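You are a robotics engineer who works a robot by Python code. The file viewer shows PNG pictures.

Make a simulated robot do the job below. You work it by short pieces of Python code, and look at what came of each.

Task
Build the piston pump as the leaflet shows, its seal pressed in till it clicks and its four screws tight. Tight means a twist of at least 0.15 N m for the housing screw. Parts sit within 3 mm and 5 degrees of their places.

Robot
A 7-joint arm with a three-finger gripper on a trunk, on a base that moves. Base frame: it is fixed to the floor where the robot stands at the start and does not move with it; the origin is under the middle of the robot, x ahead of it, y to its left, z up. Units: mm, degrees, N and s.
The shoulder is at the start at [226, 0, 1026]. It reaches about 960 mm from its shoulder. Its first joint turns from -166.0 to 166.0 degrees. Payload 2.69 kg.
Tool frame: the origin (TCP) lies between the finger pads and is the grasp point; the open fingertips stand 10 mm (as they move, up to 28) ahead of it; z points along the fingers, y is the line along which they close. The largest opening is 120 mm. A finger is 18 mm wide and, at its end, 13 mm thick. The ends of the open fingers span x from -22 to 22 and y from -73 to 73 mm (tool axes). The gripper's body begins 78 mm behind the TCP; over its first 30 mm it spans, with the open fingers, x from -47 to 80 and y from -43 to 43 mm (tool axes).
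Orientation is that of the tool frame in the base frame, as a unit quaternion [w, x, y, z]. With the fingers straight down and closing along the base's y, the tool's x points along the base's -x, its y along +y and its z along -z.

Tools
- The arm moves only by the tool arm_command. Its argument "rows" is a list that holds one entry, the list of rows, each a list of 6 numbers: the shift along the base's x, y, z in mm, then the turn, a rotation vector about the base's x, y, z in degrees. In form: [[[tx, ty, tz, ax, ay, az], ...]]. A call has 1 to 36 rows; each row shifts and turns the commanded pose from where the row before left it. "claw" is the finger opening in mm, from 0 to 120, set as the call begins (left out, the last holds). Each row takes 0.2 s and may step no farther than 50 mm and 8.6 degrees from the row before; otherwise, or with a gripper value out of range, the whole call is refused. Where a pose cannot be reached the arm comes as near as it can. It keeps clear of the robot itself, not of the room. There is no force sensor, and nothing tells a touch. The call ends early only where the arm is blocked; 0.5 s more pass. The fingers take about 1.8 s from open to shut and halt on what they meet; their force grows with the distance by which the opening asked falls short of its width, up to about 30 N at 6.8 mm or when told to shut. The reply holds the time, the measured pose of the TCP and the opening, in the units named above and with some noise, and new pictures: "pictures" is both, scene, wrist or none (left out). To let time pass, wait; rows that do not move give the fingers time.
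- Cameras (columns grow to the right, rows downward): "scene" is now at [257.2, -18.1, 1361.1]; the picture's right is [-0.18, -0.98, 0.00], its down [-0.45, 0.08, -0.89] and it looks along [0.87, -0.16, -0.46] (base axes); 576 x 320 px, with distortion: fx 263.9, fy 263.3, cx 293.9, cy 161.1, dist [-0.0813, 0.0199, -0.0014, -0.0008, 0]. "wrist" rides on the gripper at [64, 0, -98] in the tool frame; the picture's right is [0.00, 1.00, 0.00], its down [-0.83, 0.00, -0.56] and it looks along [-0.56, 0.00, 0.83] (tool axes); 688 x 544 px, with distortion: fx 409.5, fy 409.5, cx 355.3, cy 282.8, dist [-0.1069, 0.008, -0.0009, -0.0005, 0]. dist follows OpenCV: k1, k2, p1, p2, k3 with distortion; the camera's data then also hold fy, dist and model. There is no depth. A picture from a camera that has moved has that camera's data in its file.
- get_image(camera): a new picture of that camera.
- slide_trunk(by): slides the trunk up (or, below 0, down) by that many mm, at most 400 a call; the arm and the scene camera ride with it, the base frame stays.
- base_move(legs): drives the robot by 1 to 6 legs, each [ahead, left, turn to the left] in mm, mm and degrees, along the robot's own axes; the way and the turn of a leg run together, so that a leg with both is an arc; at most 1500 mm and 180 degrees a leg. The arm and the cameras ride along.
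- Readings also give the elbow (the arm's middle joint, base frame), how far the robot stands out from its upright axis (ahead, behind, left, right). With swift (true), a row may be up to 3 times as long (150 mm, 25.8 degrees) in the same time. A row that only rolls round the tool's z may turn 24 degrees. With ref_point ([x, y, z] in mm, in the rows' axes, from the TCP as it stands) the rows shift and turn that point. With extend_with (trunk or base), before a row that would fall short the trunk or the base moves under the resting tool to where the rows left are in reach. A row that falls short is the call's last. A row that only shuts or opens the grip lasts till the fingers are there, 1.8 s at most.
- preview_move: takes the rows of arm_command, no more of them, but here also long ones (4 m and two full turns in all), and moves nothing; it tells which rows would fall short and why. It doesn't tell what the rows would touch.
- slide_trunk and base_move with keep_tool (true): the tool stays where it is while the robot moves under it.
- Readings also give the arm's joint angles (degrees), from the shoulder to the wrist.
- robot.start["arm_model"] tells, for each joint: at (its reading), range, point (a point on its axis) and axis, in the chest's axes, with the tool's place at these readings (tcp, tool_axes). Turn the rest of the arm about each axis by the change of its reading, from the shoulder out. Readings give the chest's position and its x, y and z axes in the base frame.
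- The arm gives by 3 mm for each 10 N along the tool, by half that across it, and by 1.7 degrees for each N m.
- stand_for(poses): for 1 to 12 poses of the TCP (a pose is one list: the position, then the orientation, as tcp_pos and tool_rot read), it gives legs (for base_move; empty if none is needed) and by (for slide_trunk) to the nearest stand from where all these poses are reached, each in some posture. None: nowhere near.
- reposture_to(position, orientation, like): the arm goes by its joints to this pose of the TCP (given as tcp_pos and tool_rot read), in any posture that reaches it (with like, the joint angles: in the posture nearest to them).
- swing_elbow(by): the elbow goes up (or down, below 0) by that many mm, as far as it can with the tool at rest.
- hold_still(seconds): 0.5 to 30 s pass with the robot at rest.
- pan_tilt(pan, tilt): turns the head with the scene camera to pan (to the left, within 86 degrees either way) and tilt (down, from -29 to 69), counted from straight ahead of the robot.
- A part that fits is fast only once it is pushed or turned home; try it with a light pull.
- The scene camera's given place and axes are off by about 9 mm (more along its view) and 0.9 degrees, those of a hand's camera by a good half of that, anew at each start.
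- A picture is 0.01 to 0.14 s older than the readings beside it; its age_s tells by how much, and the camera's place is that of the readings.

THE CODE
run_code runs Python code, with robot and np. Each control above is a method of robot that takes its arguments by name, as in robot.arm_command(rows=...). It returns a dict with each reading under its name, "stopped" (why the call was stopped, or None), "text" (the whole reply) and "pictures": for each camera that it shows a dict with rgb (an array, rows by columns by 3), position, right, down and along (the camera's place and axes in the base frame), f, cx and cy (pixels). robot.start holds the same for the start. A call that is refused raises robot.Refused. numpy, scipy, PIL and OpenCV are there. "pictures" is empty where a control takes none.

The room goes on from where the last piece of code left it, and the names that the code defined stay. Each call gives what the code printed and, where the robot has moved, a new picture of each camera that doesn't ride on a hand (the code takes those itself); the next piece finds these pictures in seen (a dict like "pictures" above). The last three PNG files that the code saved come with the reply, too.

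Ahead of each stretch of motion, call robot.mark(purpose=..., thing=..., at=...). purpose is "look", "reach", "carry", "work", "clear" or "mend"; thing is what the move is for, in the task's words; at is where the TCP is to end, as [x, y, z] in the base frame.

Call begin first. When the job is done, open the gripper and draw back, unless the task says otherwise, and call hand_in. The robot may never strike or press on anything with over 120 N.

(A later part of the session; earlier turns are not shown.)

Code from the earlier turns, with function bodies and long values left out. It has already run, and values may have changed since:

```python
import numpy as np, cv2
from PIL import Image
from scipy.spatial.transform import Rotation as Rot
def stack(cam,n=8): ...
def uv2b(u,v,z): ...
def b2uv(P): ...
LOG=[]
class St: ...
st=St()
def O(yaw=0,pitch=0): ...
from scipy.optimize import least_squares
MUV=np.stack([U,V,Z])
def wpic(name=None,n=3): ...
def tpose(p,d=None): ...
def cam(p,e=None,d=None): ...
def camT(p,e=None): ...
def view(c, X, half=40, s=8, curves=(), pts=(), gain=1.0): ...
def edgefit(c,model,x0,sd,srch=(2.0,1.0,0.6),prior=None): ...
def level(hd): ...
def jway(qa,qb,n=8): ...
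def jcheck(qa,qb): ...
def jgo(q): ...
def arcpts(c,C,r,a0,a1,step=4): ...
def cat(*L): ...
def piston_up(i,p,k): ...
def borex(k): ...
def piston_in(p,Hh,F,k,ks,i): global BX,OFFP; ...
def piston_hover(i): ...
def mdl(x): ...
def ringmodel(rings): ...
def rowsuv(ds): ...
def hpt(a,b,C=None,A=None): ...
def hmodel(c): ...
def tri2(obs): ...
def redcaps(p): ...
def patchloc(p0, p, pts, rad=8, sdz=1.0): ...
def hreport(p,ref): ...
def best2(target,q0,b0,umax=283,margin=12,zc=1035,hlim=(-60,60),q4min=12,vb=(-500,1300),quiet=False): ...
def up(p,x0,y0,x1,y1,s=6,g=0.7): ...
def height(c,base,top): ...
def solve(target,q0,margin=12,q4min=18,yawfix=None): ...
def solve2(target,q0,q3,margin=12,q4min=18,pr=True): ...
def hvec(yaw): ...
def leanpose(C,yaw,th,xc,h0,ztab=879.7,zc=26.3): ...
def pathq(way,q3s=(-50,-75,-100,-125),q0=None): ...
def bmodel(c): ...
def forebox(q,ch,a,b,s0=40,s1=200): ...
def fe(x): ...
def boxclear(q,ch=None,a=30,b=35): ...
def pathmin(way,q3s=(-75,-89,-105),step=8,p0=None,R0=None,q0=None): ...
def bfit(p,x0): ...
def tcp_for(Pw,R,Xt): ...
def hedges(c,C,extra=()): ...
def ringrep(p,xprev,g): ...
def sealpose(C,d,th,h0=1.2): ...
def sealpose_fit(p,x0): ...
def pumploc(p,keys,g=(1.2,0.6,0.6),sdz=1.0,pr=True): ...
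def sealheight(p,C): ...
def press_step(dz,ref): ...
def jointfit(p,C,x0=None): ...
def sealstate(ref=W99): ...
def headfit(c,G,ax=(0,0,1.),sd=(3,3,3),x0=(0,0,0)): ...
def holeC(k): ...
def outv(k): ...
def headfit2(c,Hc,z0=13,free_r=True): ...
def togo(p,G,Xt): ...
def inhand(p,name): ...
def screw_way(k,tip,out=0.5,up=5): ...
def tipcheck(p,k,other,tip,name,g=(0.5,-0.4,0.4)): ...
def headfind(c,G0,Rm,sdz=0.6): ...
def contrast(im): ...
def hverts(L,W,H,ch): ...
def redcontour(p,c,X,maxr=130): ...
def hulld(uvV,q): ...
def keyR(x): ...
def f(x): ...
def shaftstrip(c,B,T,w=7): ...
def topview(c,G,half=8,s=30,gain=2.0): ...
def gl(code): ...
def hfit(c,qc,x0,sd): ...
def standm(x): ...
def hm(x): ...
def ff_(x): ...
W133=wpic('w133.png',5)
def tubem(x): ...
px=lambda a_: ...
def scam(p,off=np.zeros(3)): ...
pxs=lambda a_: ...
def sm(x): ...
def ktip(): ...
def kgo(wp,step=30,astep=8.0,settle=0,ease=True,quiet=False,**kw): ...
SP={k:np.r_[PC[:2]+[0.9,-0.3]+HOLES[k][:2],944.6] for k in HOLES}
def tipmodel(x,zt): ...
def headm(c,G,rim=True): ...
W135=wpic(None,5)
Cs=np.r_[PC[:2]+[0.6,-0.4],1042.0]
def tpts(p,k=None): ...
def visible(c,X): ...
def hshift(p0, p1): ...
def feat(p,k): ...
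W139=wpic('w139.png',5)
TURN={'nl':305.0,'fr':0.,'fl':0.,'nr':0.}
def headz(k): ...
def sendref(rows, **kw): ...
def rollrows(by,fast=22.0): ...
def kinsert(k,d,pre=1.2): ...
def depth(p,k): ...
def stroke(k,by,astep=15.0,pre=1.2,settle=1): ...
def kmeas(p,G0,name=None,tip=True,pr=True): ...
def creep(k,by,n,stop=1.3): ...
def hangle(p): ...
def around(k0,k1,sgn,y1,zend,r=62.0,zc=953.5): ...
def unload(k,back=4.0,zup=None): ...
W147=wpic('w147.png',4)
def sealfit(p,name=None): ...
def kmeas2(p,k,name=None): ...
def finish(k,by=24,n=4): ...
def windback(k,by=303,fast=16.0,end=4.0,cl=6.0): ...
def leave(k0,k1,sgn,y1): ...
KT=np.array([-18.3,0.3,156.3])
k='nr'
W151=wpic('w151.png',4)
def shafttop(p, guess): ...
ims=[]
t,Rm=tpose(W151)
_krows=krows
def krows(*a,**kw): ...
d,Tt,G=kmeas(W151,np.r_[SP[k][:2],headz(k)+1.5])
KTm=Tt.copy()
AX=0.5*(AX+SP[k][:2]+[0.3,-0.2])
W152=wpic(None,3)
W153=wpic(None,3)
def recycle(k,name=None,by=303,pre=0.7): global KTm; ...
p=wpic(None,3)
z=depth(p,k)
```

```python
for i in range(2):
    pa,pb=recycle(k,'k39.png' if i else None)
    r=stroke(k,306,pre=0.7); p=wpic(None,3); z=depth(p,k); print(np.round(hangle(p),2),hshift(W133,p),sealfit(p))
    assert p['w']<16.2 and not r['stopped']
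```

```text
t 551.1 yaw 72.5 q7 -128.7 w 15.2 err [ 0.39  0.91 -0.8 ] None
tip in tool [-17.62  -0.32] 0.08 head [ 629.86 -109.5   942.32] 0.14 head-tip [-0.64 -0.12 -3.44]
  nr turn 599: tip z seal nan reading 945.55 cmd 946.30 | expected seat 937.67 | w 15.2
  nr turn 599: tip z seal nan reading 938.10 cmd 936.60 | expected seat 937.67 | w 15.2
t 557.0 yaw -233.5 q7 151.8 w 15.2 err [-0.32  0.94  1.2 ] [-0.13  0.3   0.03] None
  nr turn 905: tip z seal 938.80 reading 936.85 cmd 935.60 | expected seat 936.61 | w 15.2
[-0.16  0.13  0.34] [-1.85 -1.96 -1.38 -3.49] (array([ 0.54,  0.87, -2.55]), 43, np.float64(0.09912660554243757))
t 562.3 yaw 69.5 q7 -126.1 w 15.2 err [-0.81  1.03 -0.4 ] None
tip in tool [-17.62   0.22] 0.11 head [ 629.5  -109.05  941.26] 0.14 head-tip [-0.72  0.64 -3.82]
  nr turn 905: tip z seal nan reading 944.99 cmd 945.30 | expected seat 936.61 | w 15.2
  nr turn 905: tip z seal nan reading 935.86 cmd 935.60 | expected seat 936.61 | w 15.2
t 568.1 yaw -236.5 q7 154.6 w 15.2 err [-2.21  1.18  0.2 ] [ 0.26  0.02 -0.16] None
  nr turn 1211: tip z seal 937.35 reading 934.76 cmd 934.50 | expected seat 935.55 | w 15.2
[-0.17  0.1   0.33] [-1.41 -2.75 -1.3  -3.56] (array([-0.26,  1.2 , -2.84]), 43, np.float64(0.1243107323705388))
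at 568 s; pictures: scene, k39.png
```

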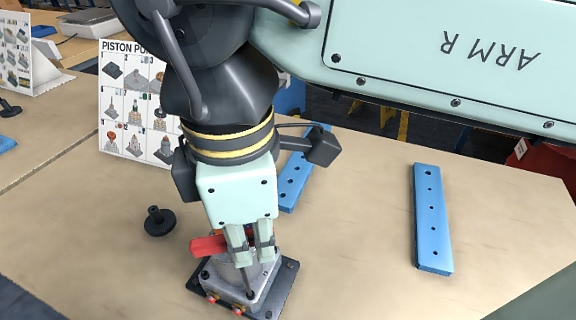

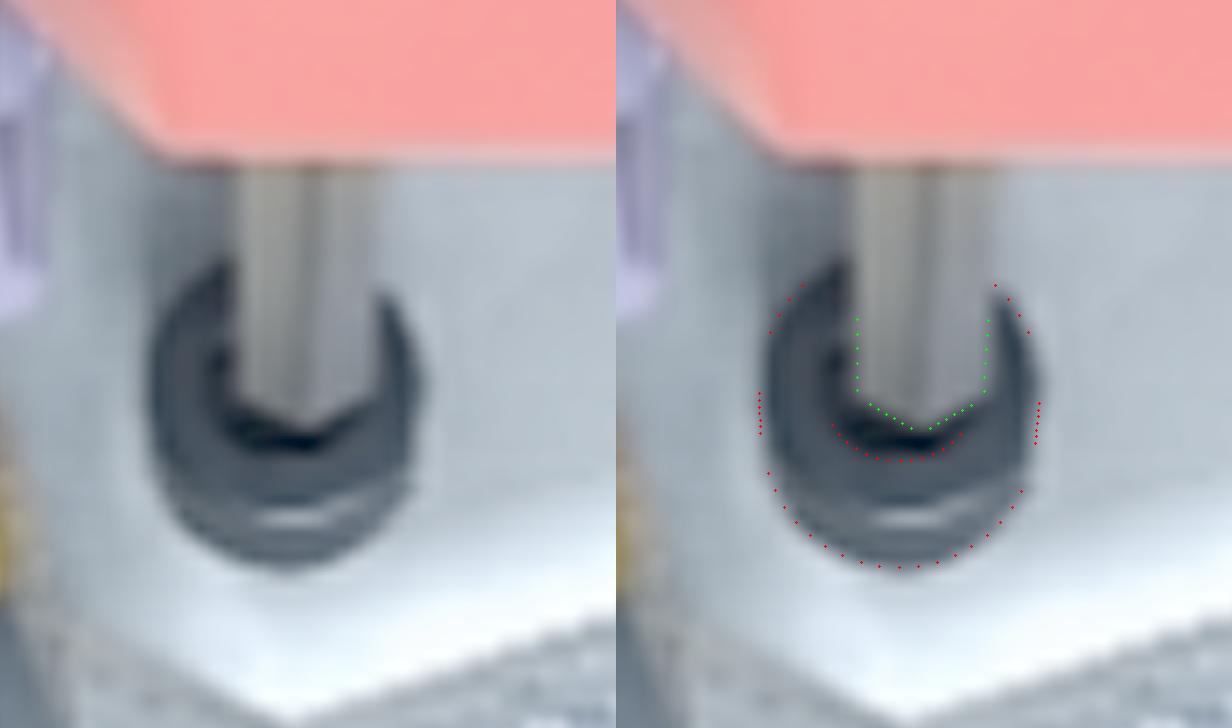

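```python
pa,pb=recycle(k)
r=stroke(k,1440-TURN[k],pre=0.7); p=wpic(None,2); z=depth(p,k); print(np.round(hangle(p),2))
assert p['w']<16.0 and not r['stopped']
p,seated=finish(k,28,3); print(seated)
if p is not None: Image.fromarray(p['rgb'][::-1,::-1]).resize((1376,1088),Image.BICUBIC).save('w154.png')
```

```text
t 573.4 yaw 66.5 q7 -121.8 w 15.2 err [-0.01  0.98 -0.3 ] None
tip in tool [-17.39   0.4 ] 0.09 head [ 630.09 -109.11  940.2 ] 0.11 head-tip [ 0.43  0.64 -3.7 ]
  nr turn 1211: tip z seal nan reading 943.90 cmd 944.20 | expected seat 935.55 | w 15.2
  nr turn 1211: tip z seal nan reading 935.22 cmd 934.50 | expected seat 935.55 | w 15.2
t 578.1 yaw -162.5 q7 91.0 w 15.2 err [0.   0.47 0.7 ] [-0.08  0.33 -0.02] None
  nr turn 1440: tip z seal 935.90 reading 934.51 cmd 933.70 | expected seat 934.75 | w 15.2
[0.08 0.2  0.09]
t 579.3 turn 1468 q7 116 w 15.2 handle 0.10 (far 0.28 near 0.15) wrist lag 0.10 z err 1.5
t 580.5 turn 1496 q7 142 w 16.1 handle 0.87 (far 1.18 near 0.02) wrist lag 1.17 z err -0.5
True
at 580 s; pictures: scene, w154.png
```

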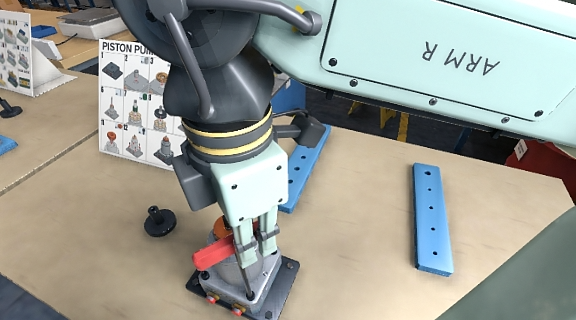

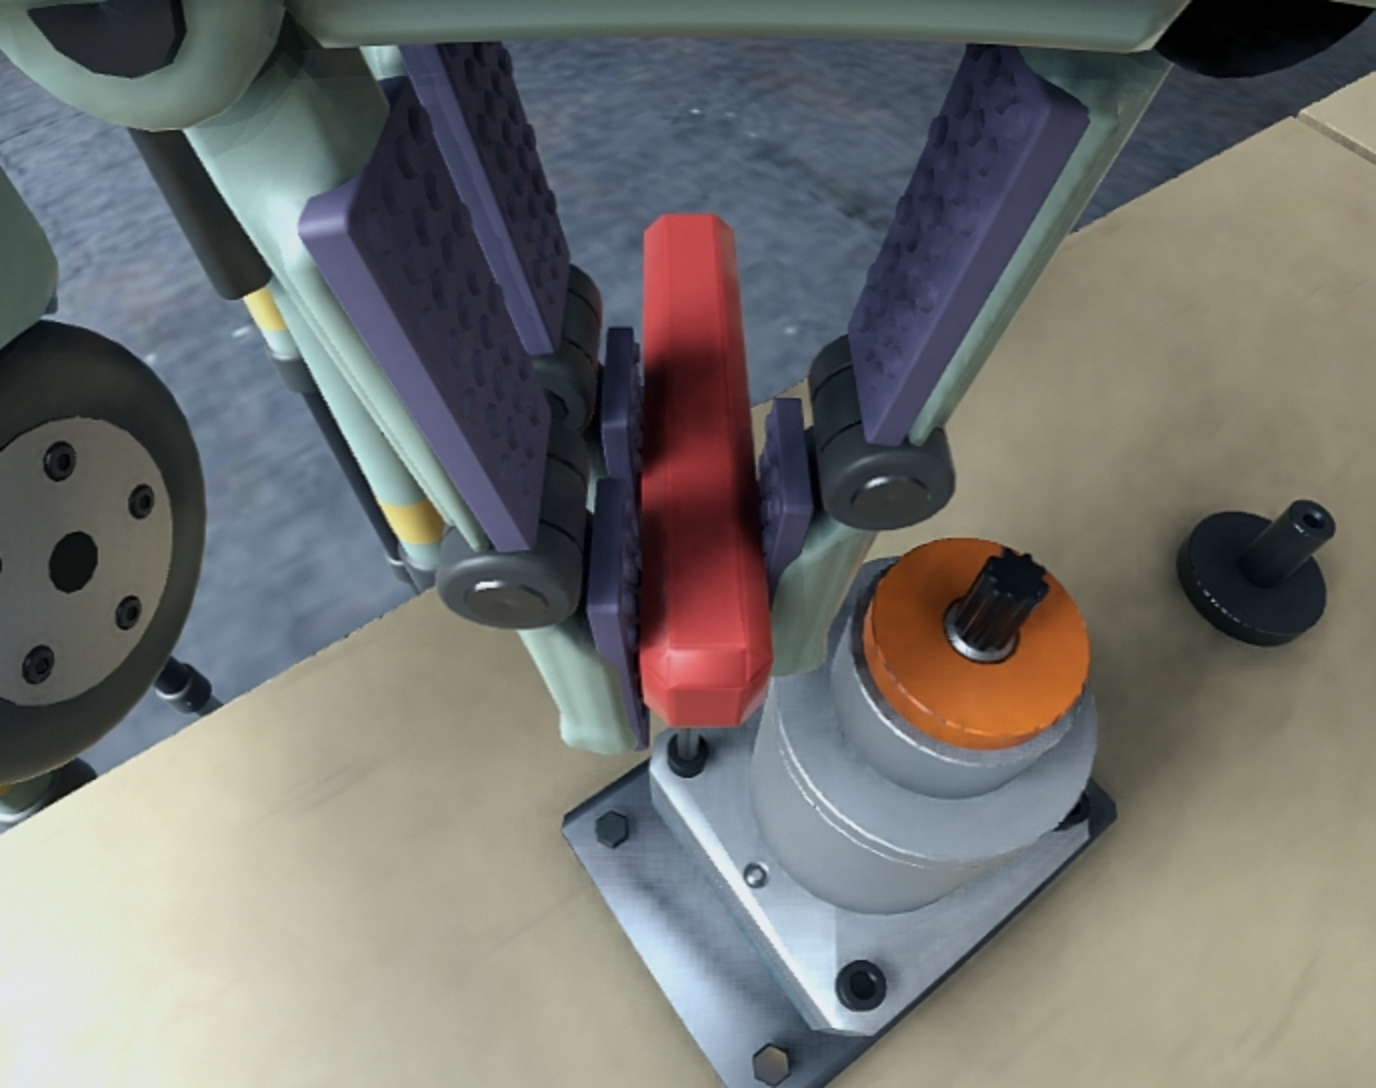

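```python
robot.mark(purpose='carry',thing='hex key',at=list(map(float,uv2b(*tcp_for(SP['fl']+[0,0,5],O(93.4),KT)))))
leave('nr','fl',+1,93.4)
k='fl'
W155=wpic('w155.png',4); d,Tt,G=kmeas2(W155,k,'k40.png'); print(st.r["joints allow a turn about the tool's z of"],st.q); depth(W155,k)
```

```text
t 582.1 tip cmd [ 630.27 -109.34  949.  ] yaw -214.5 w 15.6 q7 139.0 err [ 0.23 -0.49  0.3 ] [ 0.14  0.09 -0.03] None
w 15.6 [0.1  0.36 0.22] [-1.   -2.28 -2.08 -4.17]
23 every row is in reach
t 587.4 tip cmd [714.75 -29.47 949.5 ] yaw 93.4 w 15.3 q7 -159.7 err [-0.43  1.97 -0.4 ] [0.07 0.09 0.01] None
tip in tool [-17.94  -0.24] 0.14 head [714.32 -29.39 942.55] 0.17 head-tip [-0.6  -0.27 -6.71]
[340.0, -10.0] [  20.1  107.7  -47.2  118.   -50.7  115.2 -159.7]
  fl turn 0: tip z seal 951.32 reading 949.13 cmd 949.50 | expected seat 939.75 | w 15.3
at 587 s; pictures: scene, w155.png, k40.png
```

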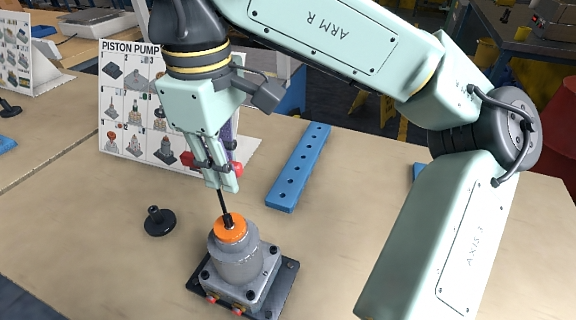

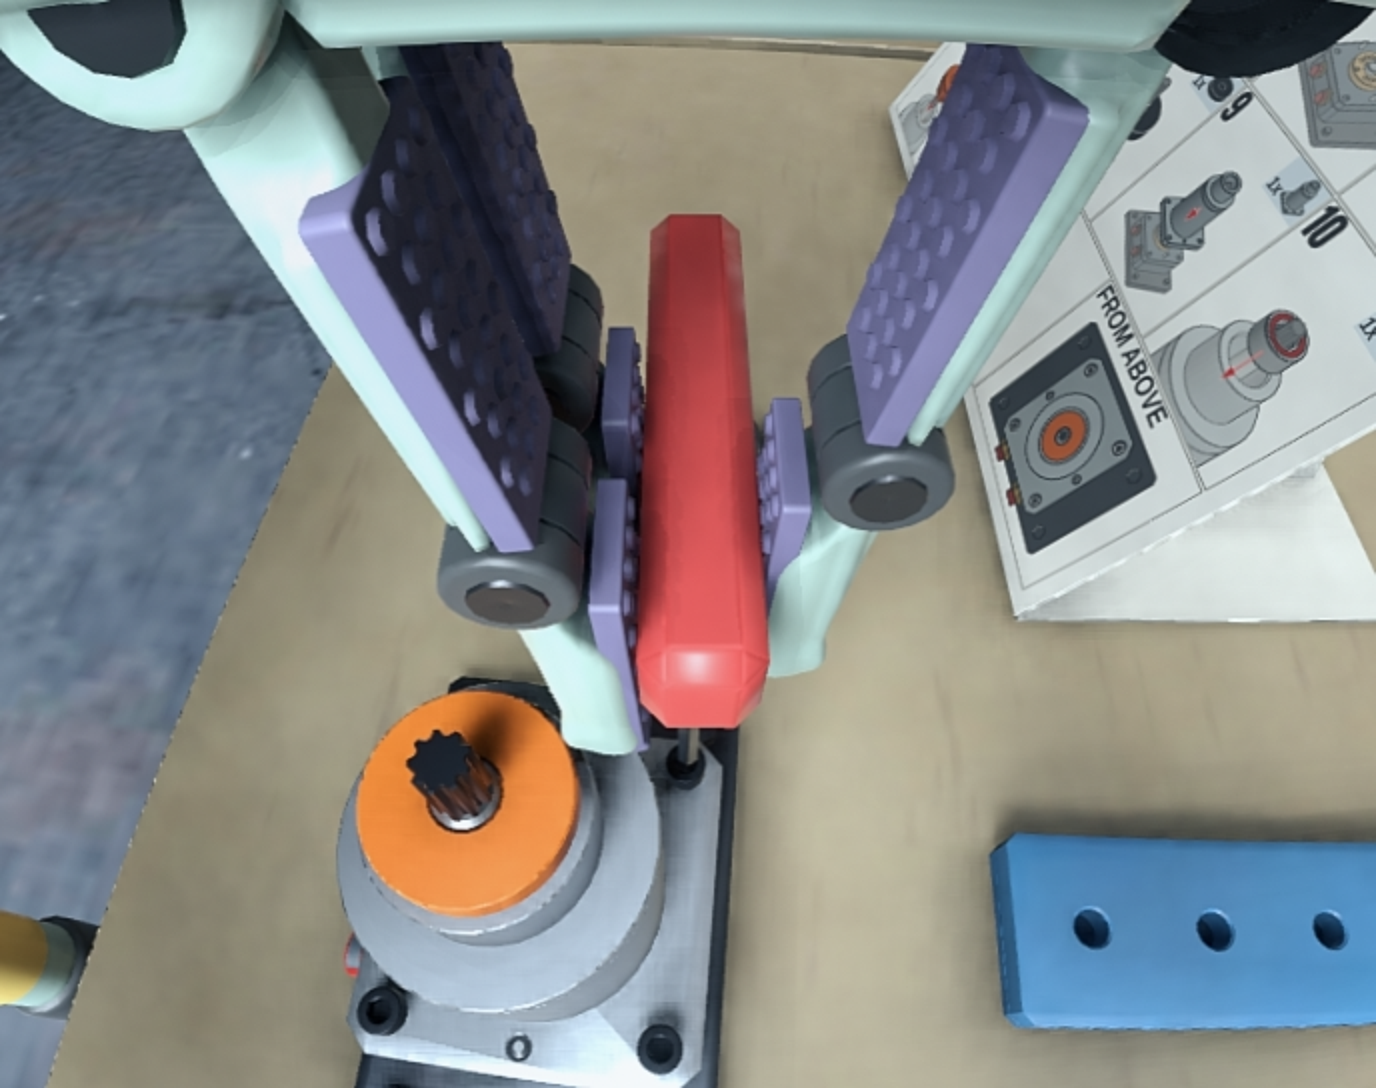

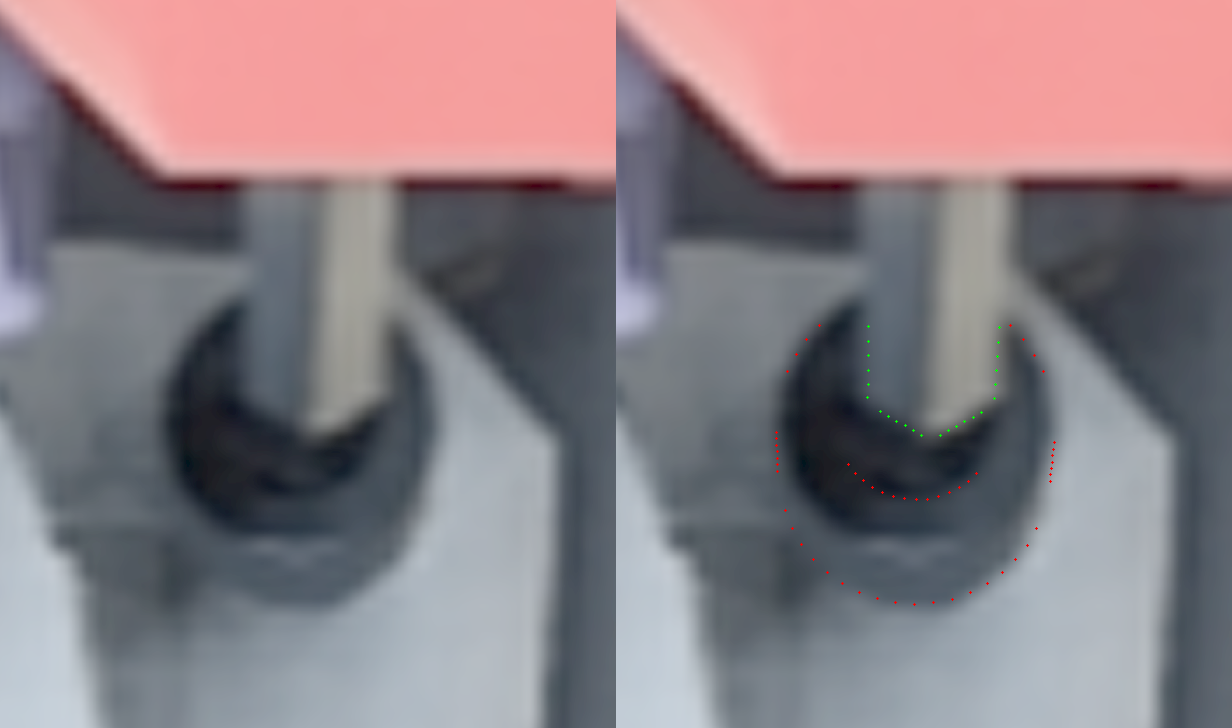

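```python
d,Tt,G=kmeas(W155,np.r_[SP[k][:2],headz(k)-1.0]); KTm=Tt.copy()
AX=(ktip()+MUV@st.cR.apply(Tt-KT)+d)[:2]; print('axis in cmd frame',AX); AX=0.5*(AX+SP[k][:2]+[0.3,-0.2])
robot.mark(purpose='work',thing='housing screw',at=list(map(float,uv2b(*tcp_for(SP[k]-[0,0,10],O(st.kyaw),KT)))))
kinsert(k,d,pre=1.2); W156=wpic(None,3); z=depth(W156,k); _=kmeas(W156,np.r_[SP[k][:2],headz(k)],'k41.png',tip=False)
assert z<headz(k)-2.8
r=stroke(k,306,pre=1.0); W157=wpic(None,3); z=depth(W157,k); print(st.r["joints allow a turn about the tool's z of"],st.q,hshift(W133,W157))
```

```text
tip in tool [-17.94  -0.24] 0.14 head [714.32 -29.64 943.4 ] 0.18 head-tip [-0.6  -0.52 -5.86]
axis in cmd frame [714.71 -30.33]
  fl turn 0: tip z seal 940.89 reading 939.41 cmd 938.20 | expected seat 939.75 | w 15.3
tip in tool [-17.94  -0.24] 0 head [714.15 -29.8  944.4 ] 0.3 head-tip [-0.05  0.    5.34]
t 593.3 yaw -212.6 q7 135.2 w 15.3 err [-0.55  0.78  1.  ] [ 0.13  0.09 -0.17] None
  fl turn 306: tip z seal 938.17 reading 938.34 cmd 937.30 | expected seat 938.69 | w 15.3
[40.0, -310.0] [ 29.  117.5 -54.7 117.5 -48.2 103.8 135.2] [-0.32 -2.35 -1.61 -4.44]
at 593 s; pictures: scene, k41.png
```

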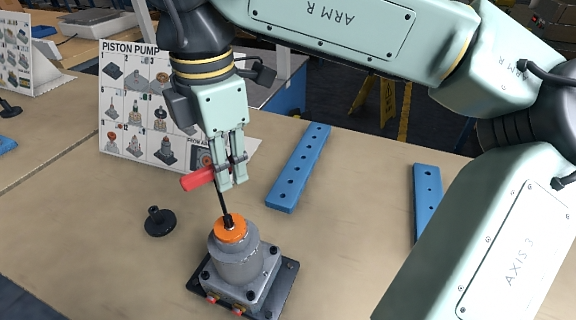

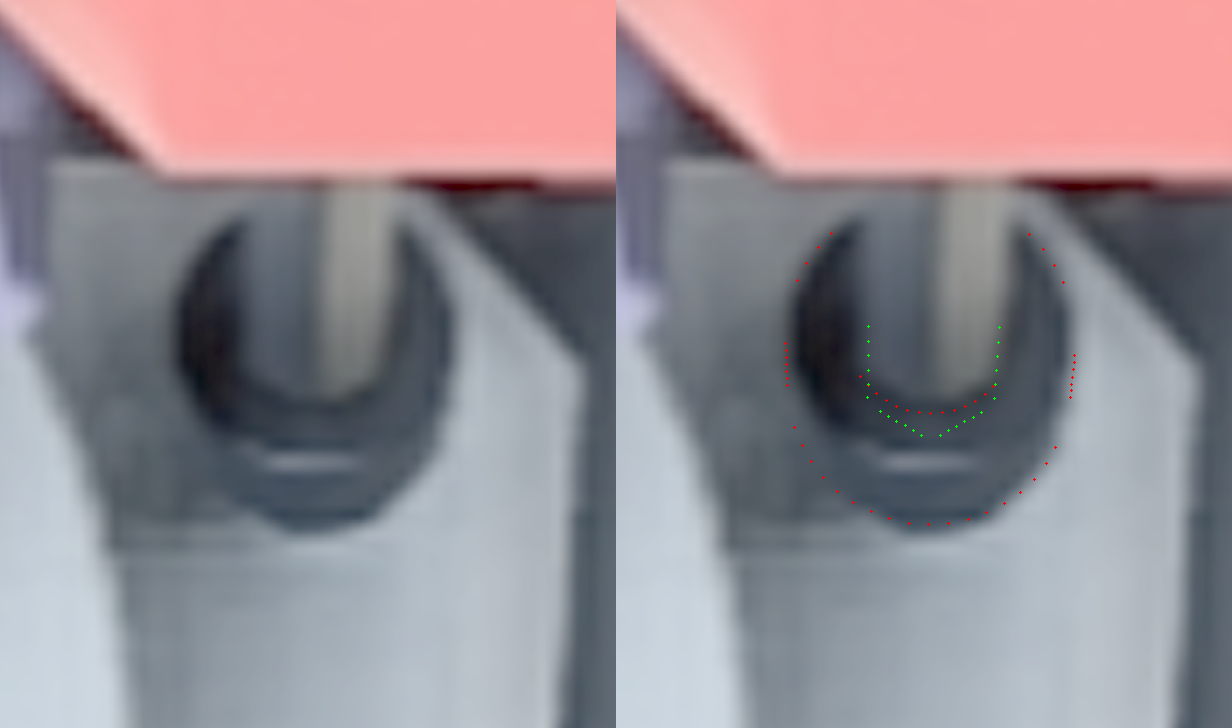

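```python
_depth=depth
def depth(p,k):
    z=_depth(p,k); zr=(b2uv(p['tp'])+MUV@p['tR']@KT)[2]; return 0.5*(z+zr)
def kmeas2(p,k,name=None):
    return kmeas(p,np.r_[SP[k][:2],headz(k)-0.6],name)
for i in range(3):
    pa,pb=recycle(k,'k42_%d.png'%i if i!=1 else None)
    r=stroke(k,303.5,pre=0.7); p=wpic(None,3); z=depth(p,k); print(np.round(hangle(p),2),hshift(W133,p))
    assert p['w']<16.0 and not r['stopped']
```

```text
t 598.5 yaw 90.4 q7 -157.4 w 15.3 err [-0.96  0.24  0.8 ] None
tip in tool [-18.07  -0.  ] 0.14 head [714.   -29.76 942.74] 0.16 head-tip [-0.34  0.38 -4.5 ]
  fl turn 306: tip z seal 949.19 reading 948.16 cmd 947.30 | expected seat 938.69 | w 15.3
  fl turn 306: tip z seal 939.61 reading 938.86 cmd 937.60 | expected seat 938.69 | w 15.3
t 604.3 yaw -213.1 q7 135.5 w 15.3 err [-0.84  1.44  0.4 ] [ 0.16  0.2  -0.14] None
  fl turn 610: tip z seal 937.33 reading 937.08 cmd 936.60 | expected seat 937.63 | w 15.3
[-0.1   0.21  0.34] [-0.46 -2.65 -1.7  -4.34]
t 609.5 yaw 89.9 q7 -157.1 w 15.3 err [ 0.14  0.65 -0.3 ] None
tip in tool [-17.87  -0.37] 0.1 head [713.78 -29.23 941.68] 0.28 head-tip [-1.62  0.37 -4.35]
  fl turn 610: tip z seal 947.39 reading 946.11 cmd 946.30 | expected seat 937.63 | w 15.3
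  fl turn 610: tip z seal 938.48 reading 937.00 cmd 936.60 | expected seat 937.63 | w 15.3
t 615.3 yaw -213.6 q7 135.6 w 15.3 err [-1.5   1.15  0.8 ] [-0.18  0.27  0.24] None
  fl turn 913: tip z seal 936.58 reading 936.36 cmd 935.50 | expected seat 936.58 | w 15.3
[-0.12  0.19  0.34] [-0.54 -3.04 -1.66 -4.35]
t 620.6 yaw 89.4 q7 -156.9 w 15.9 err [-0.4  -0.07  0.9 ] None
tip in tool [-18.17  -0.04] 0.11 head [713.77 -29.78 940.63] 0.14 head-tip [-0.95  0.33 -4.66]
  fl turn 913: tip z seal 947.08 reading 946.13 cmd 945.20 | expected seat 936.58 | w 15.9
  fl turn 913: tip z seal 936.90 reading 935.25 cmd 935.50 | expected seat 936.58 | w 15.9
t 626.5 yaw -214.1 q7 135.8 w 15.9 err [-1.83  1.01 -0.1 ] [0.14 0.09 0.27] None
  fl turn 1216: tip z seal 935.19 reading 934.44 cmd 934.50 | expected seat 935.53 | w 15.9
[-0.03  0.42  0.46] [-1.04 -4.37 -1.71  7.77]
at 627 s; pictures: scene, k42_0.png, k42_2.png
```

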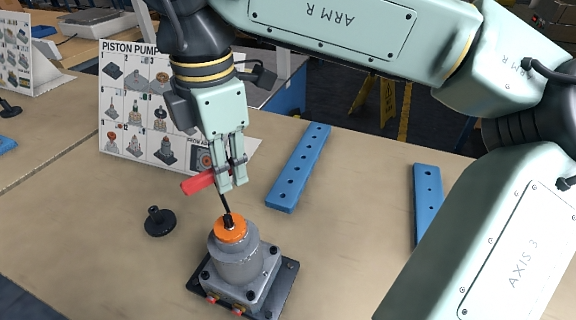

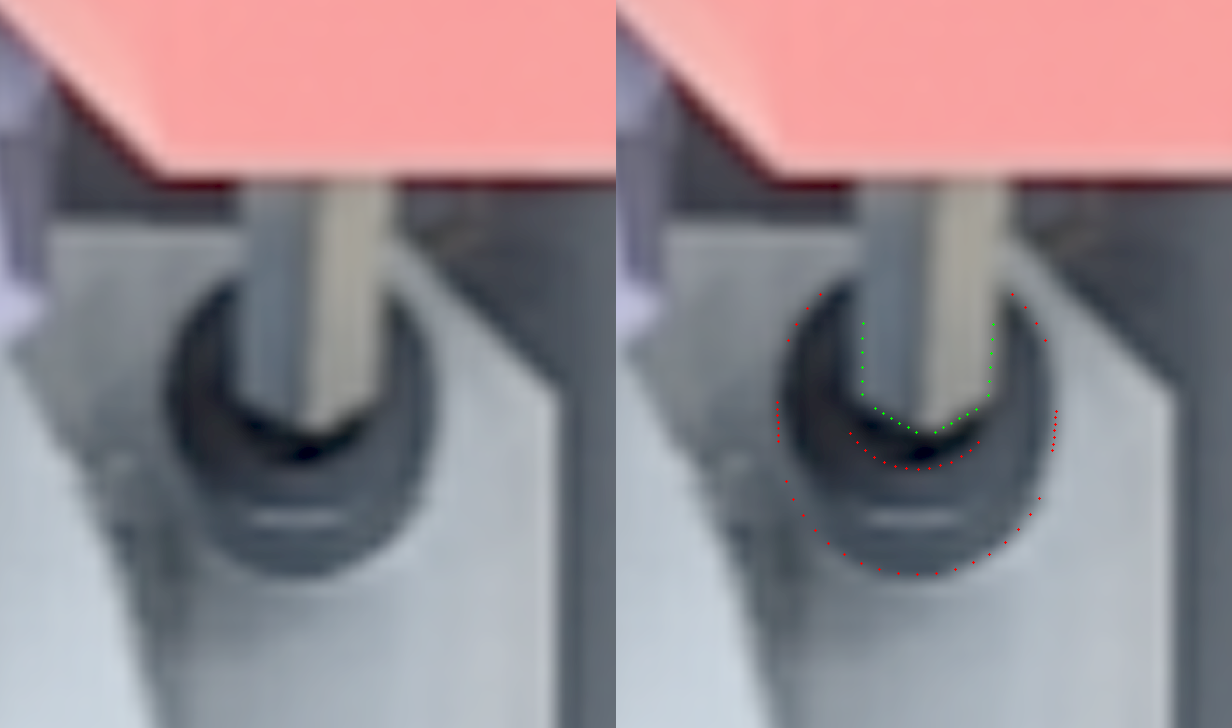

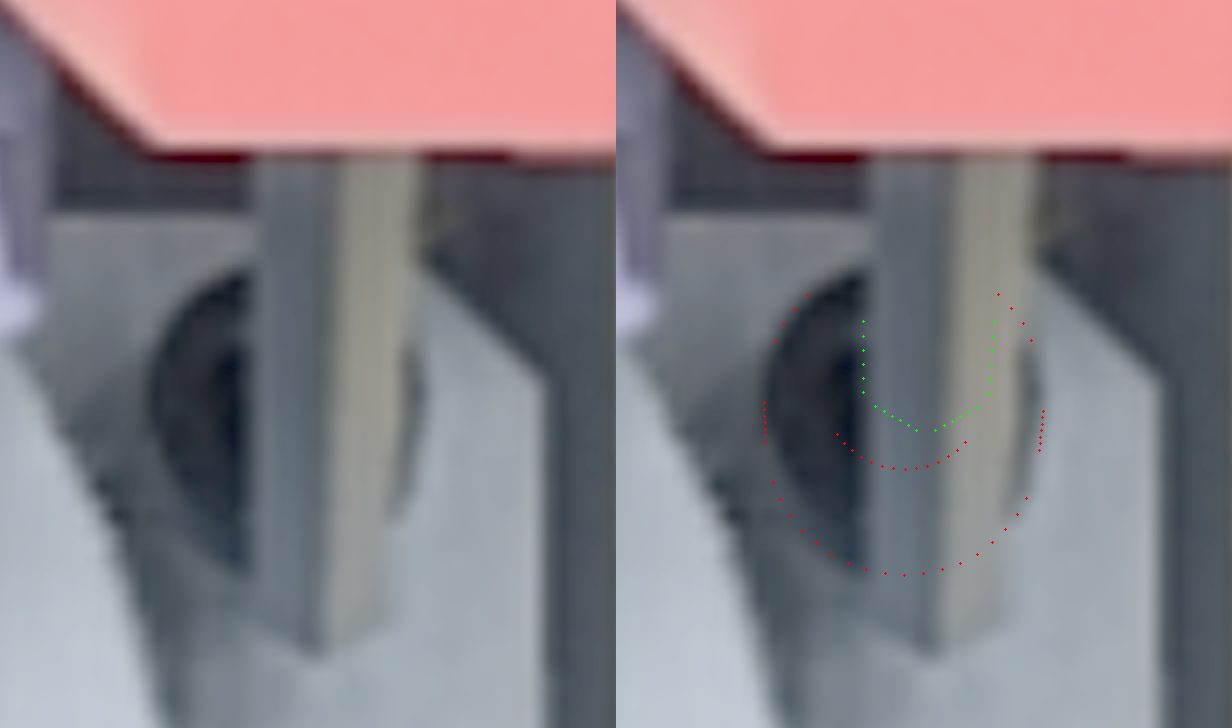

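```python
pp=LOG[-4:]
ims=[cv2.resize(np.ascontiguousarray(p['rgb'][::-1,::-1][90:470,220:480]),None,fx=1.9,fy=1.9,interpolation=cv2.INTER_CUBIC) for p in pp]
Image.fromarray(np.hstack(ims)).save('k43.png')
W158=wpic('w158.png',5)
S19=stack('scene',6); Image.fromarray(up(S19,160,120,310,320,6,0.8)).save('k44.png')
print([p['t'] for p in pp],[p['q'].round() for p in pp])
```

```text
[615.3, 620.6, 621.7, 626.5] [array([ 29., 118., -55., 118., -48., 103., 136.]), array([  22.,  109.,  -48.,  119.,  -50.,  113., -157.]), array([  22.,  108.,  -49.,  120.,  -51.,  112., -156.]), array([ 30., 118., -55., 118., -48., 103., 136.])]
at 627 s; pictures: k43.png, w158.png, k44.png
```

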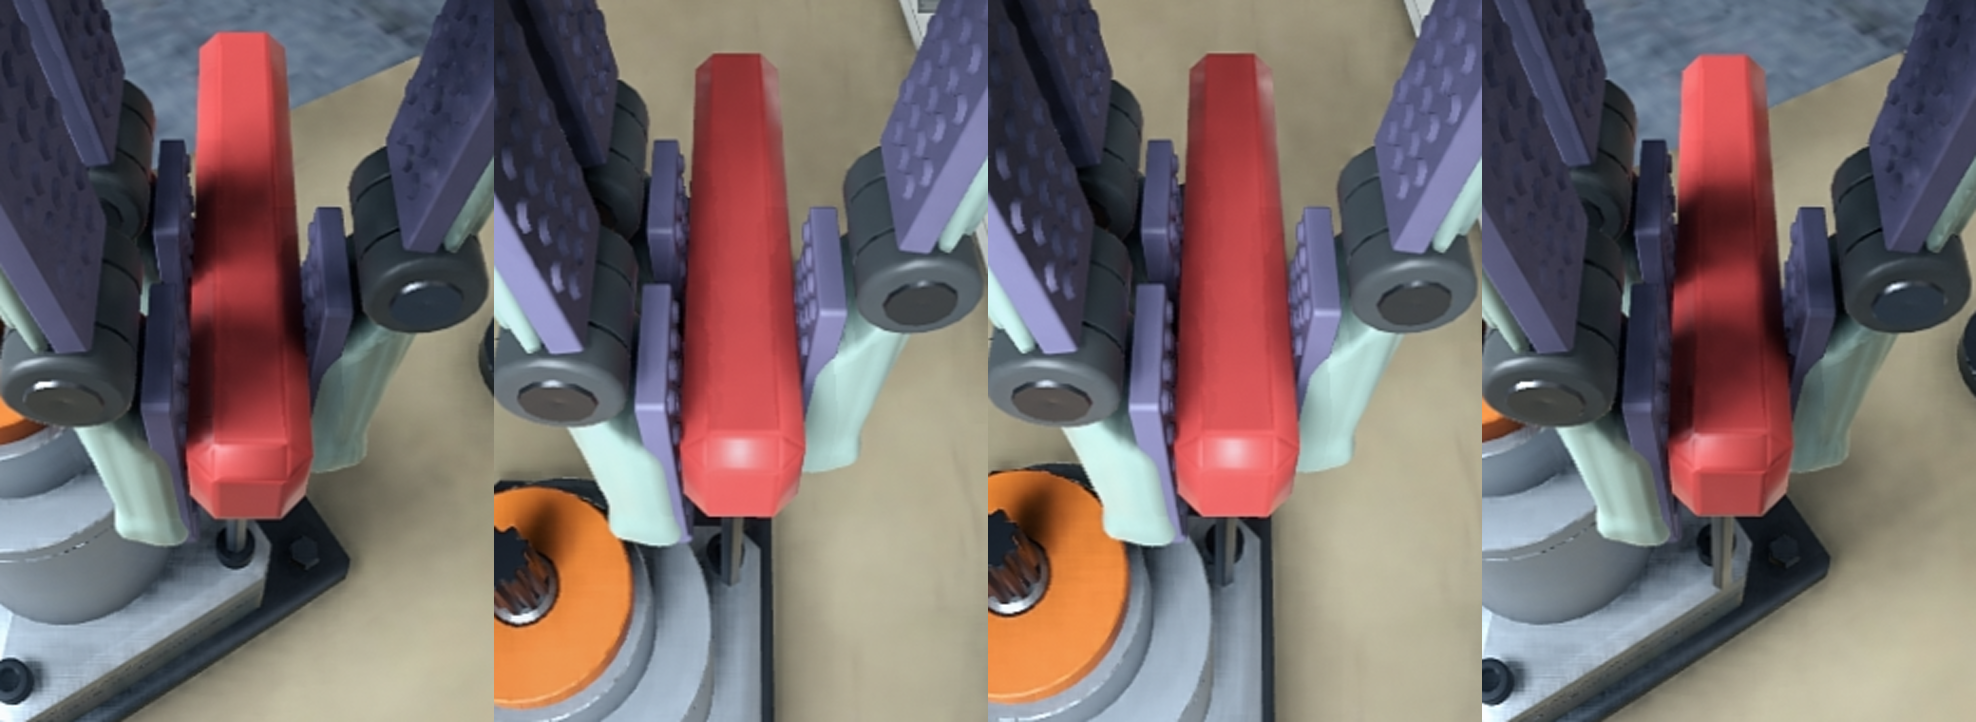

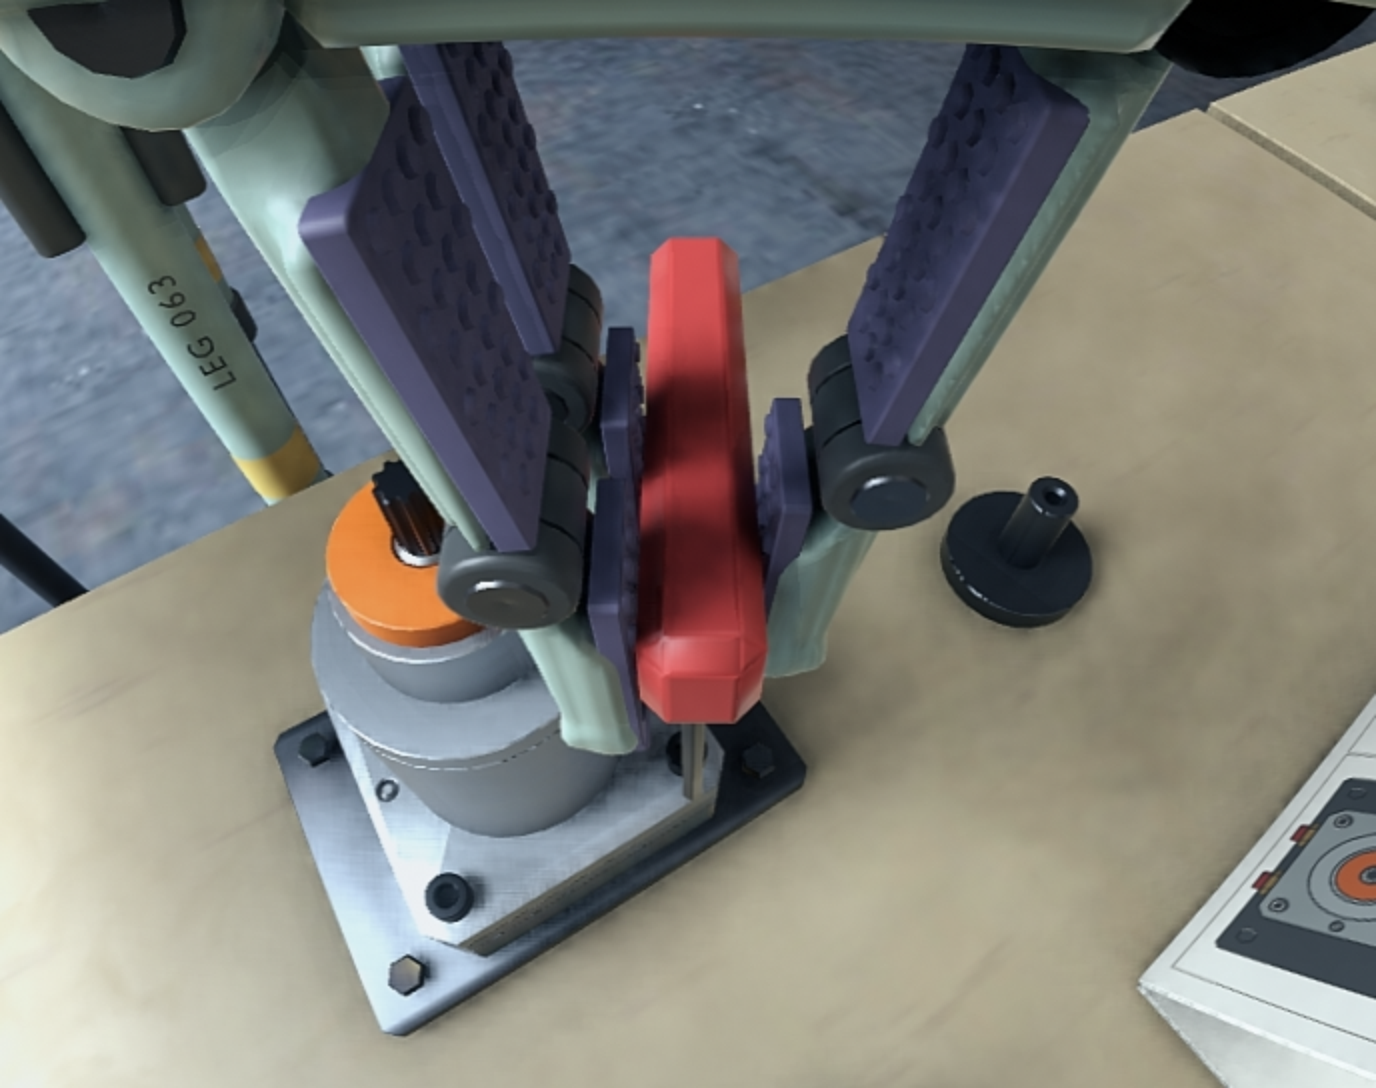

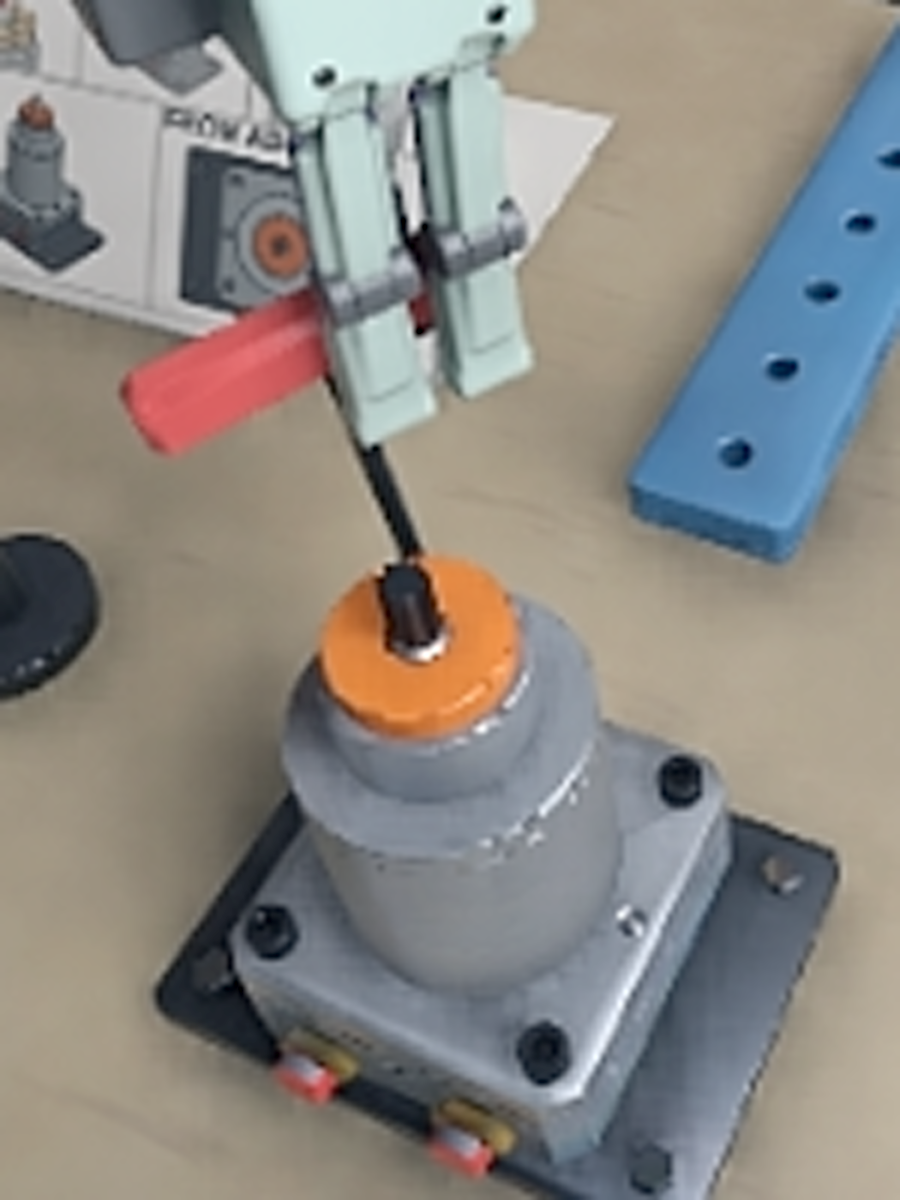

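```python
TURN['fl']=913.0
def keypose(p,x0,tipuv=None):
    # key pose in the tool frame from the handle's outline and the tip: shift (3), turn about x,y,z (deg)
    cT=camT(p); f_=p['rgb'].astype(np.float32)
    qc=redcontour(p,cT,np.array([-30,0,-9.]))
    f2=(np.array([687,543])-qc)*2; qc=qc[(f2[:,1]<325)|(f2[:,1]>680)]
    Hv=hverts(90,15.7,19.6,3.7)
    def pose(x): return Rot.from_rotvec(np.radians(x[3:6])).as_matrix(),np.array([-18.4,0,1.5])+x[:3]
    def g(x):
        Rk_,tk=pose(x); o=[hulld(cT.proj(tk+Hv@Rk_.T),qc)/np.sqrt(len(qc)/40)]
        if tipuv is not None: o.append((cT.proj(tk+Rk_@[3.25,0,156.4])-tipuv)*2)
        o.append((x-x0)/[1.0,1,3,1,5,1]*0.2); return np.concatenate(o)
    s_=least_squares(g,x0,loss='soft_l1',f_scale=0.3); Rk_,tk=pose(s_.x); return s_.x,tk+Rk_@[0,0,156.4],np.median(np.abs(s_.fun))
pB=LOG[-4]; print(pB['t'])
cT=camT(pB); xt,qt=edgefit(cT,lambda x:tipmodel(x,157.3),[-7.6,-0.6],[2,2],srch=(1.4,1.0,0.7)); print(xt,qt)
a=view(cT,np.array([-13,0,157.3]),(22,26),14,gain=1.8,curves=[tipmodel(xt,157.3)[0]])
print('tilted',keypose(pB,np.zeros(6),cT.proj(np.r_[xt[0]+3.25,xt[1],157.3])))
print('first',keypose(W135,np.zeros(6),cT.proj(np.r_[-18.35+3.25,0.33,157.9])))
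print('before',keypose(W155,np.zeros(6),cT.proj(np.r_[-17.94+3.25,-0.24,156.3])))
cT=camT(W158); xt2,qt=edgefit(cT,lambda x:tipmodel(x,157.3),[-7.0,-1.5],[2,2],srch=(1.4,1.0,0.7)); print(xt2,qt)
b=view(cT,np.array([-13,0,157.3]),(22,26),14,gain=1.8,curves=[tipmodel(xt2,157.3)[0]])
Image.fromarray(np.hstack([a,b])).save('k45.png')
```

```text
620.6
[-8.28 -0.41] 0.10199582358917364
tilted (array([-1.79,  0.19,  2.42,  0.23,  4.11,  0.03]), array([ -8.97,  -0.43, 159.92]), np.float64(0.39610697138012807))
first (array([-0.48, -0.16,  1.08, -0.17,  0.08, -0.09]), array([-18.67,   0.31, 158.98]), np.float64(0.323818850682162))
before (array([-0.82,  0.13, -0.85,  0.14,  0.37, -0.01]), array([-18.21,  -0.25, 157.04]), np.float64(0.2312581872310358))
[-7.17 -1.62] 0.06043889320902611
at 627 s; pictures: k45.png
```

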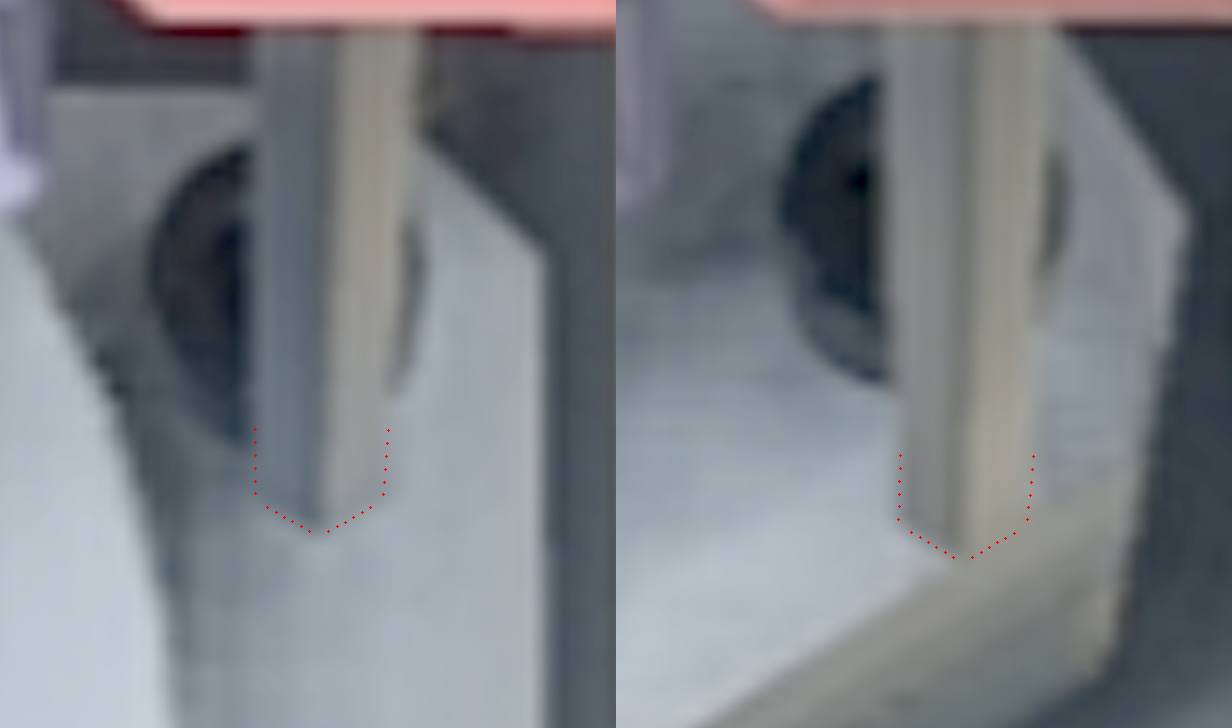

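```python
robot.mark(purpose='mend',thing='hex key',at=list(map(float,uv2b(*tcp_for(np.r_[AX,948.5],O(89.4),[-8,-1,158.8])))))
KT=np.array([-8.0,-1.0,158.8]); KTm=KT.copy()
T0=ktip(); print(T0,st.kyaw); hz=headz(k)
r=kgo([(np.r_[T0[:2],hz+8.0],st.kyaw)],step=6)
wp=[(np.r_[AX,hz+8.0],st.kyaw+120),(np.r_[AX,hz+7.5],89.4)]
rows=krows(wp,astep=15); print(robot.preview_move(rows=[rows])['text'])
r=kgo(wp,astep=15,settle=3,swift=True)
W159=wpic(None,10); d,Tt,G=kmeas2(W159,k,'k46.png'); depth(W159,k); print(st.q)
c=cam(W159); Image.fromarray(np.hstack([topview(c,G-[0,0,0.5]),topview(cam(W155),np.array([714.32,-29.64,943.4])-[0,0,0.5])])).save('k47.png')
```

```text
[724.01 -34.6  932.  ] -214.1
t 627.9 tip cmd [724.01 -34.6  949.2 ] yaw -214.1 w 15.9 q7 135.0 err [-0.67 -0.42 -0.  ] [0.16 0.2  0.27] None
every row is in reach
t 633.0 tip cmd [714.75 -29.93 948.7 ] yaw 89.4 w 15.9 q7 -154.7 err [-0.36  0.74  0.8 ] [-0.01  0.16  0.02] None
tip in tool [-7.18 -1.41] 0.1 head [713.43 -29.08 940.63] 0.23 head-tip [-1.31  1.53 -8.19]
  fl turn 913: tip z seal 949.42 reading 949.50 cmd 948.70 | expected seat 936.58 | w 15.9
[  18.1  108.   -47.7  116.9  -51.1  115.5 -154.7]
at 633 s; pictures: scene, k46.png, k47.png
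```

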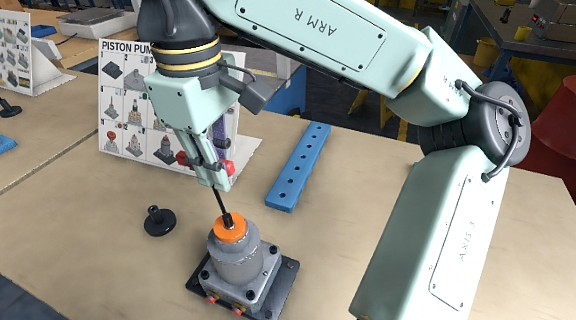

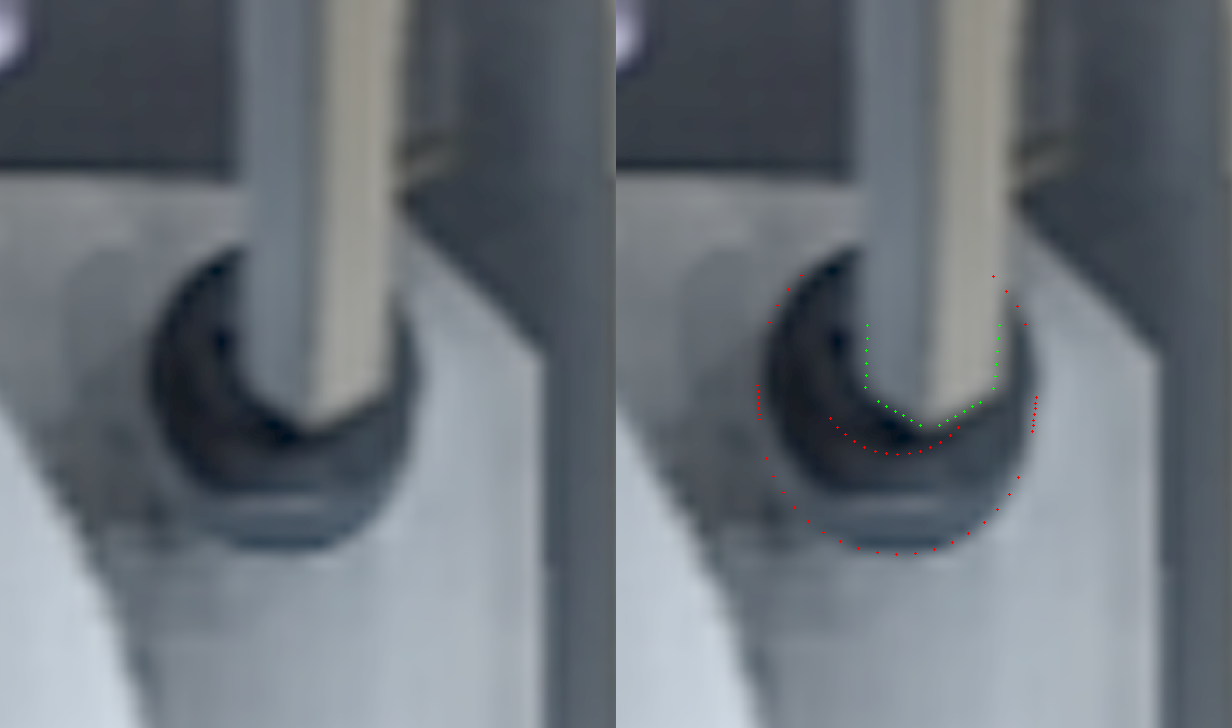

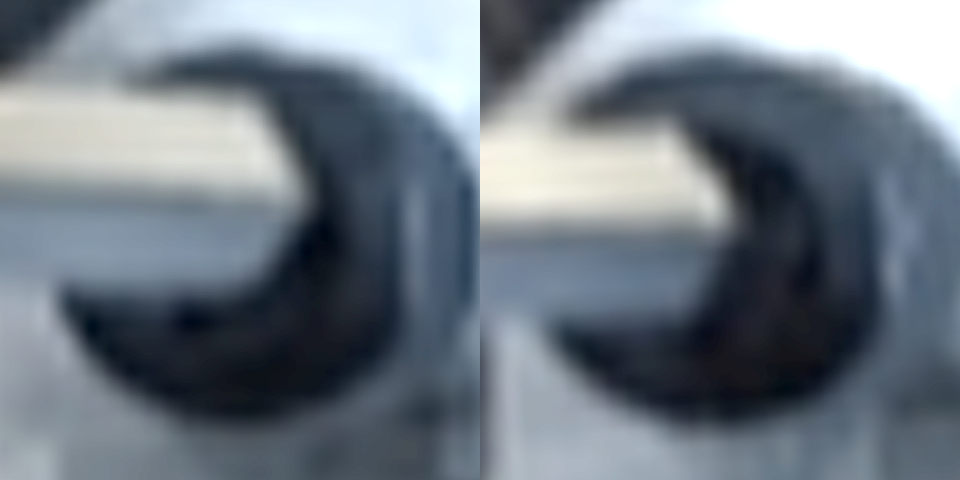

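```python
KTm=Tt.copy(); T0=ktip()
r=kgo([(T0+[d[0],d[1],-5.6],st.kyaw)],step=5,settle=2)
W160=wpic(None,5); d,Tt,G=kmeas2(W160,k,'k48.png'); depth(W160,k)
```

```text
t 634.0 tip cmd [713.41 -28.36 943.1 ] yaw 89.4 w 15.9 q7 -154.2 err [0.25 0.73 0.5 ] [-0.01  0.16 -0.14] None
tip in tool [-7.18 -1.43] 0.12 head [714.18 -29.1  940.63] 0.16 head-tip [ 0.79 -0.23 -2.71]
  fl turn 913: tip z seal 944.18 reading 943.60 cmd 943.10 | expected seat 936.58 | w 15.9
at 634 s; pictures: scene, k48.png
```

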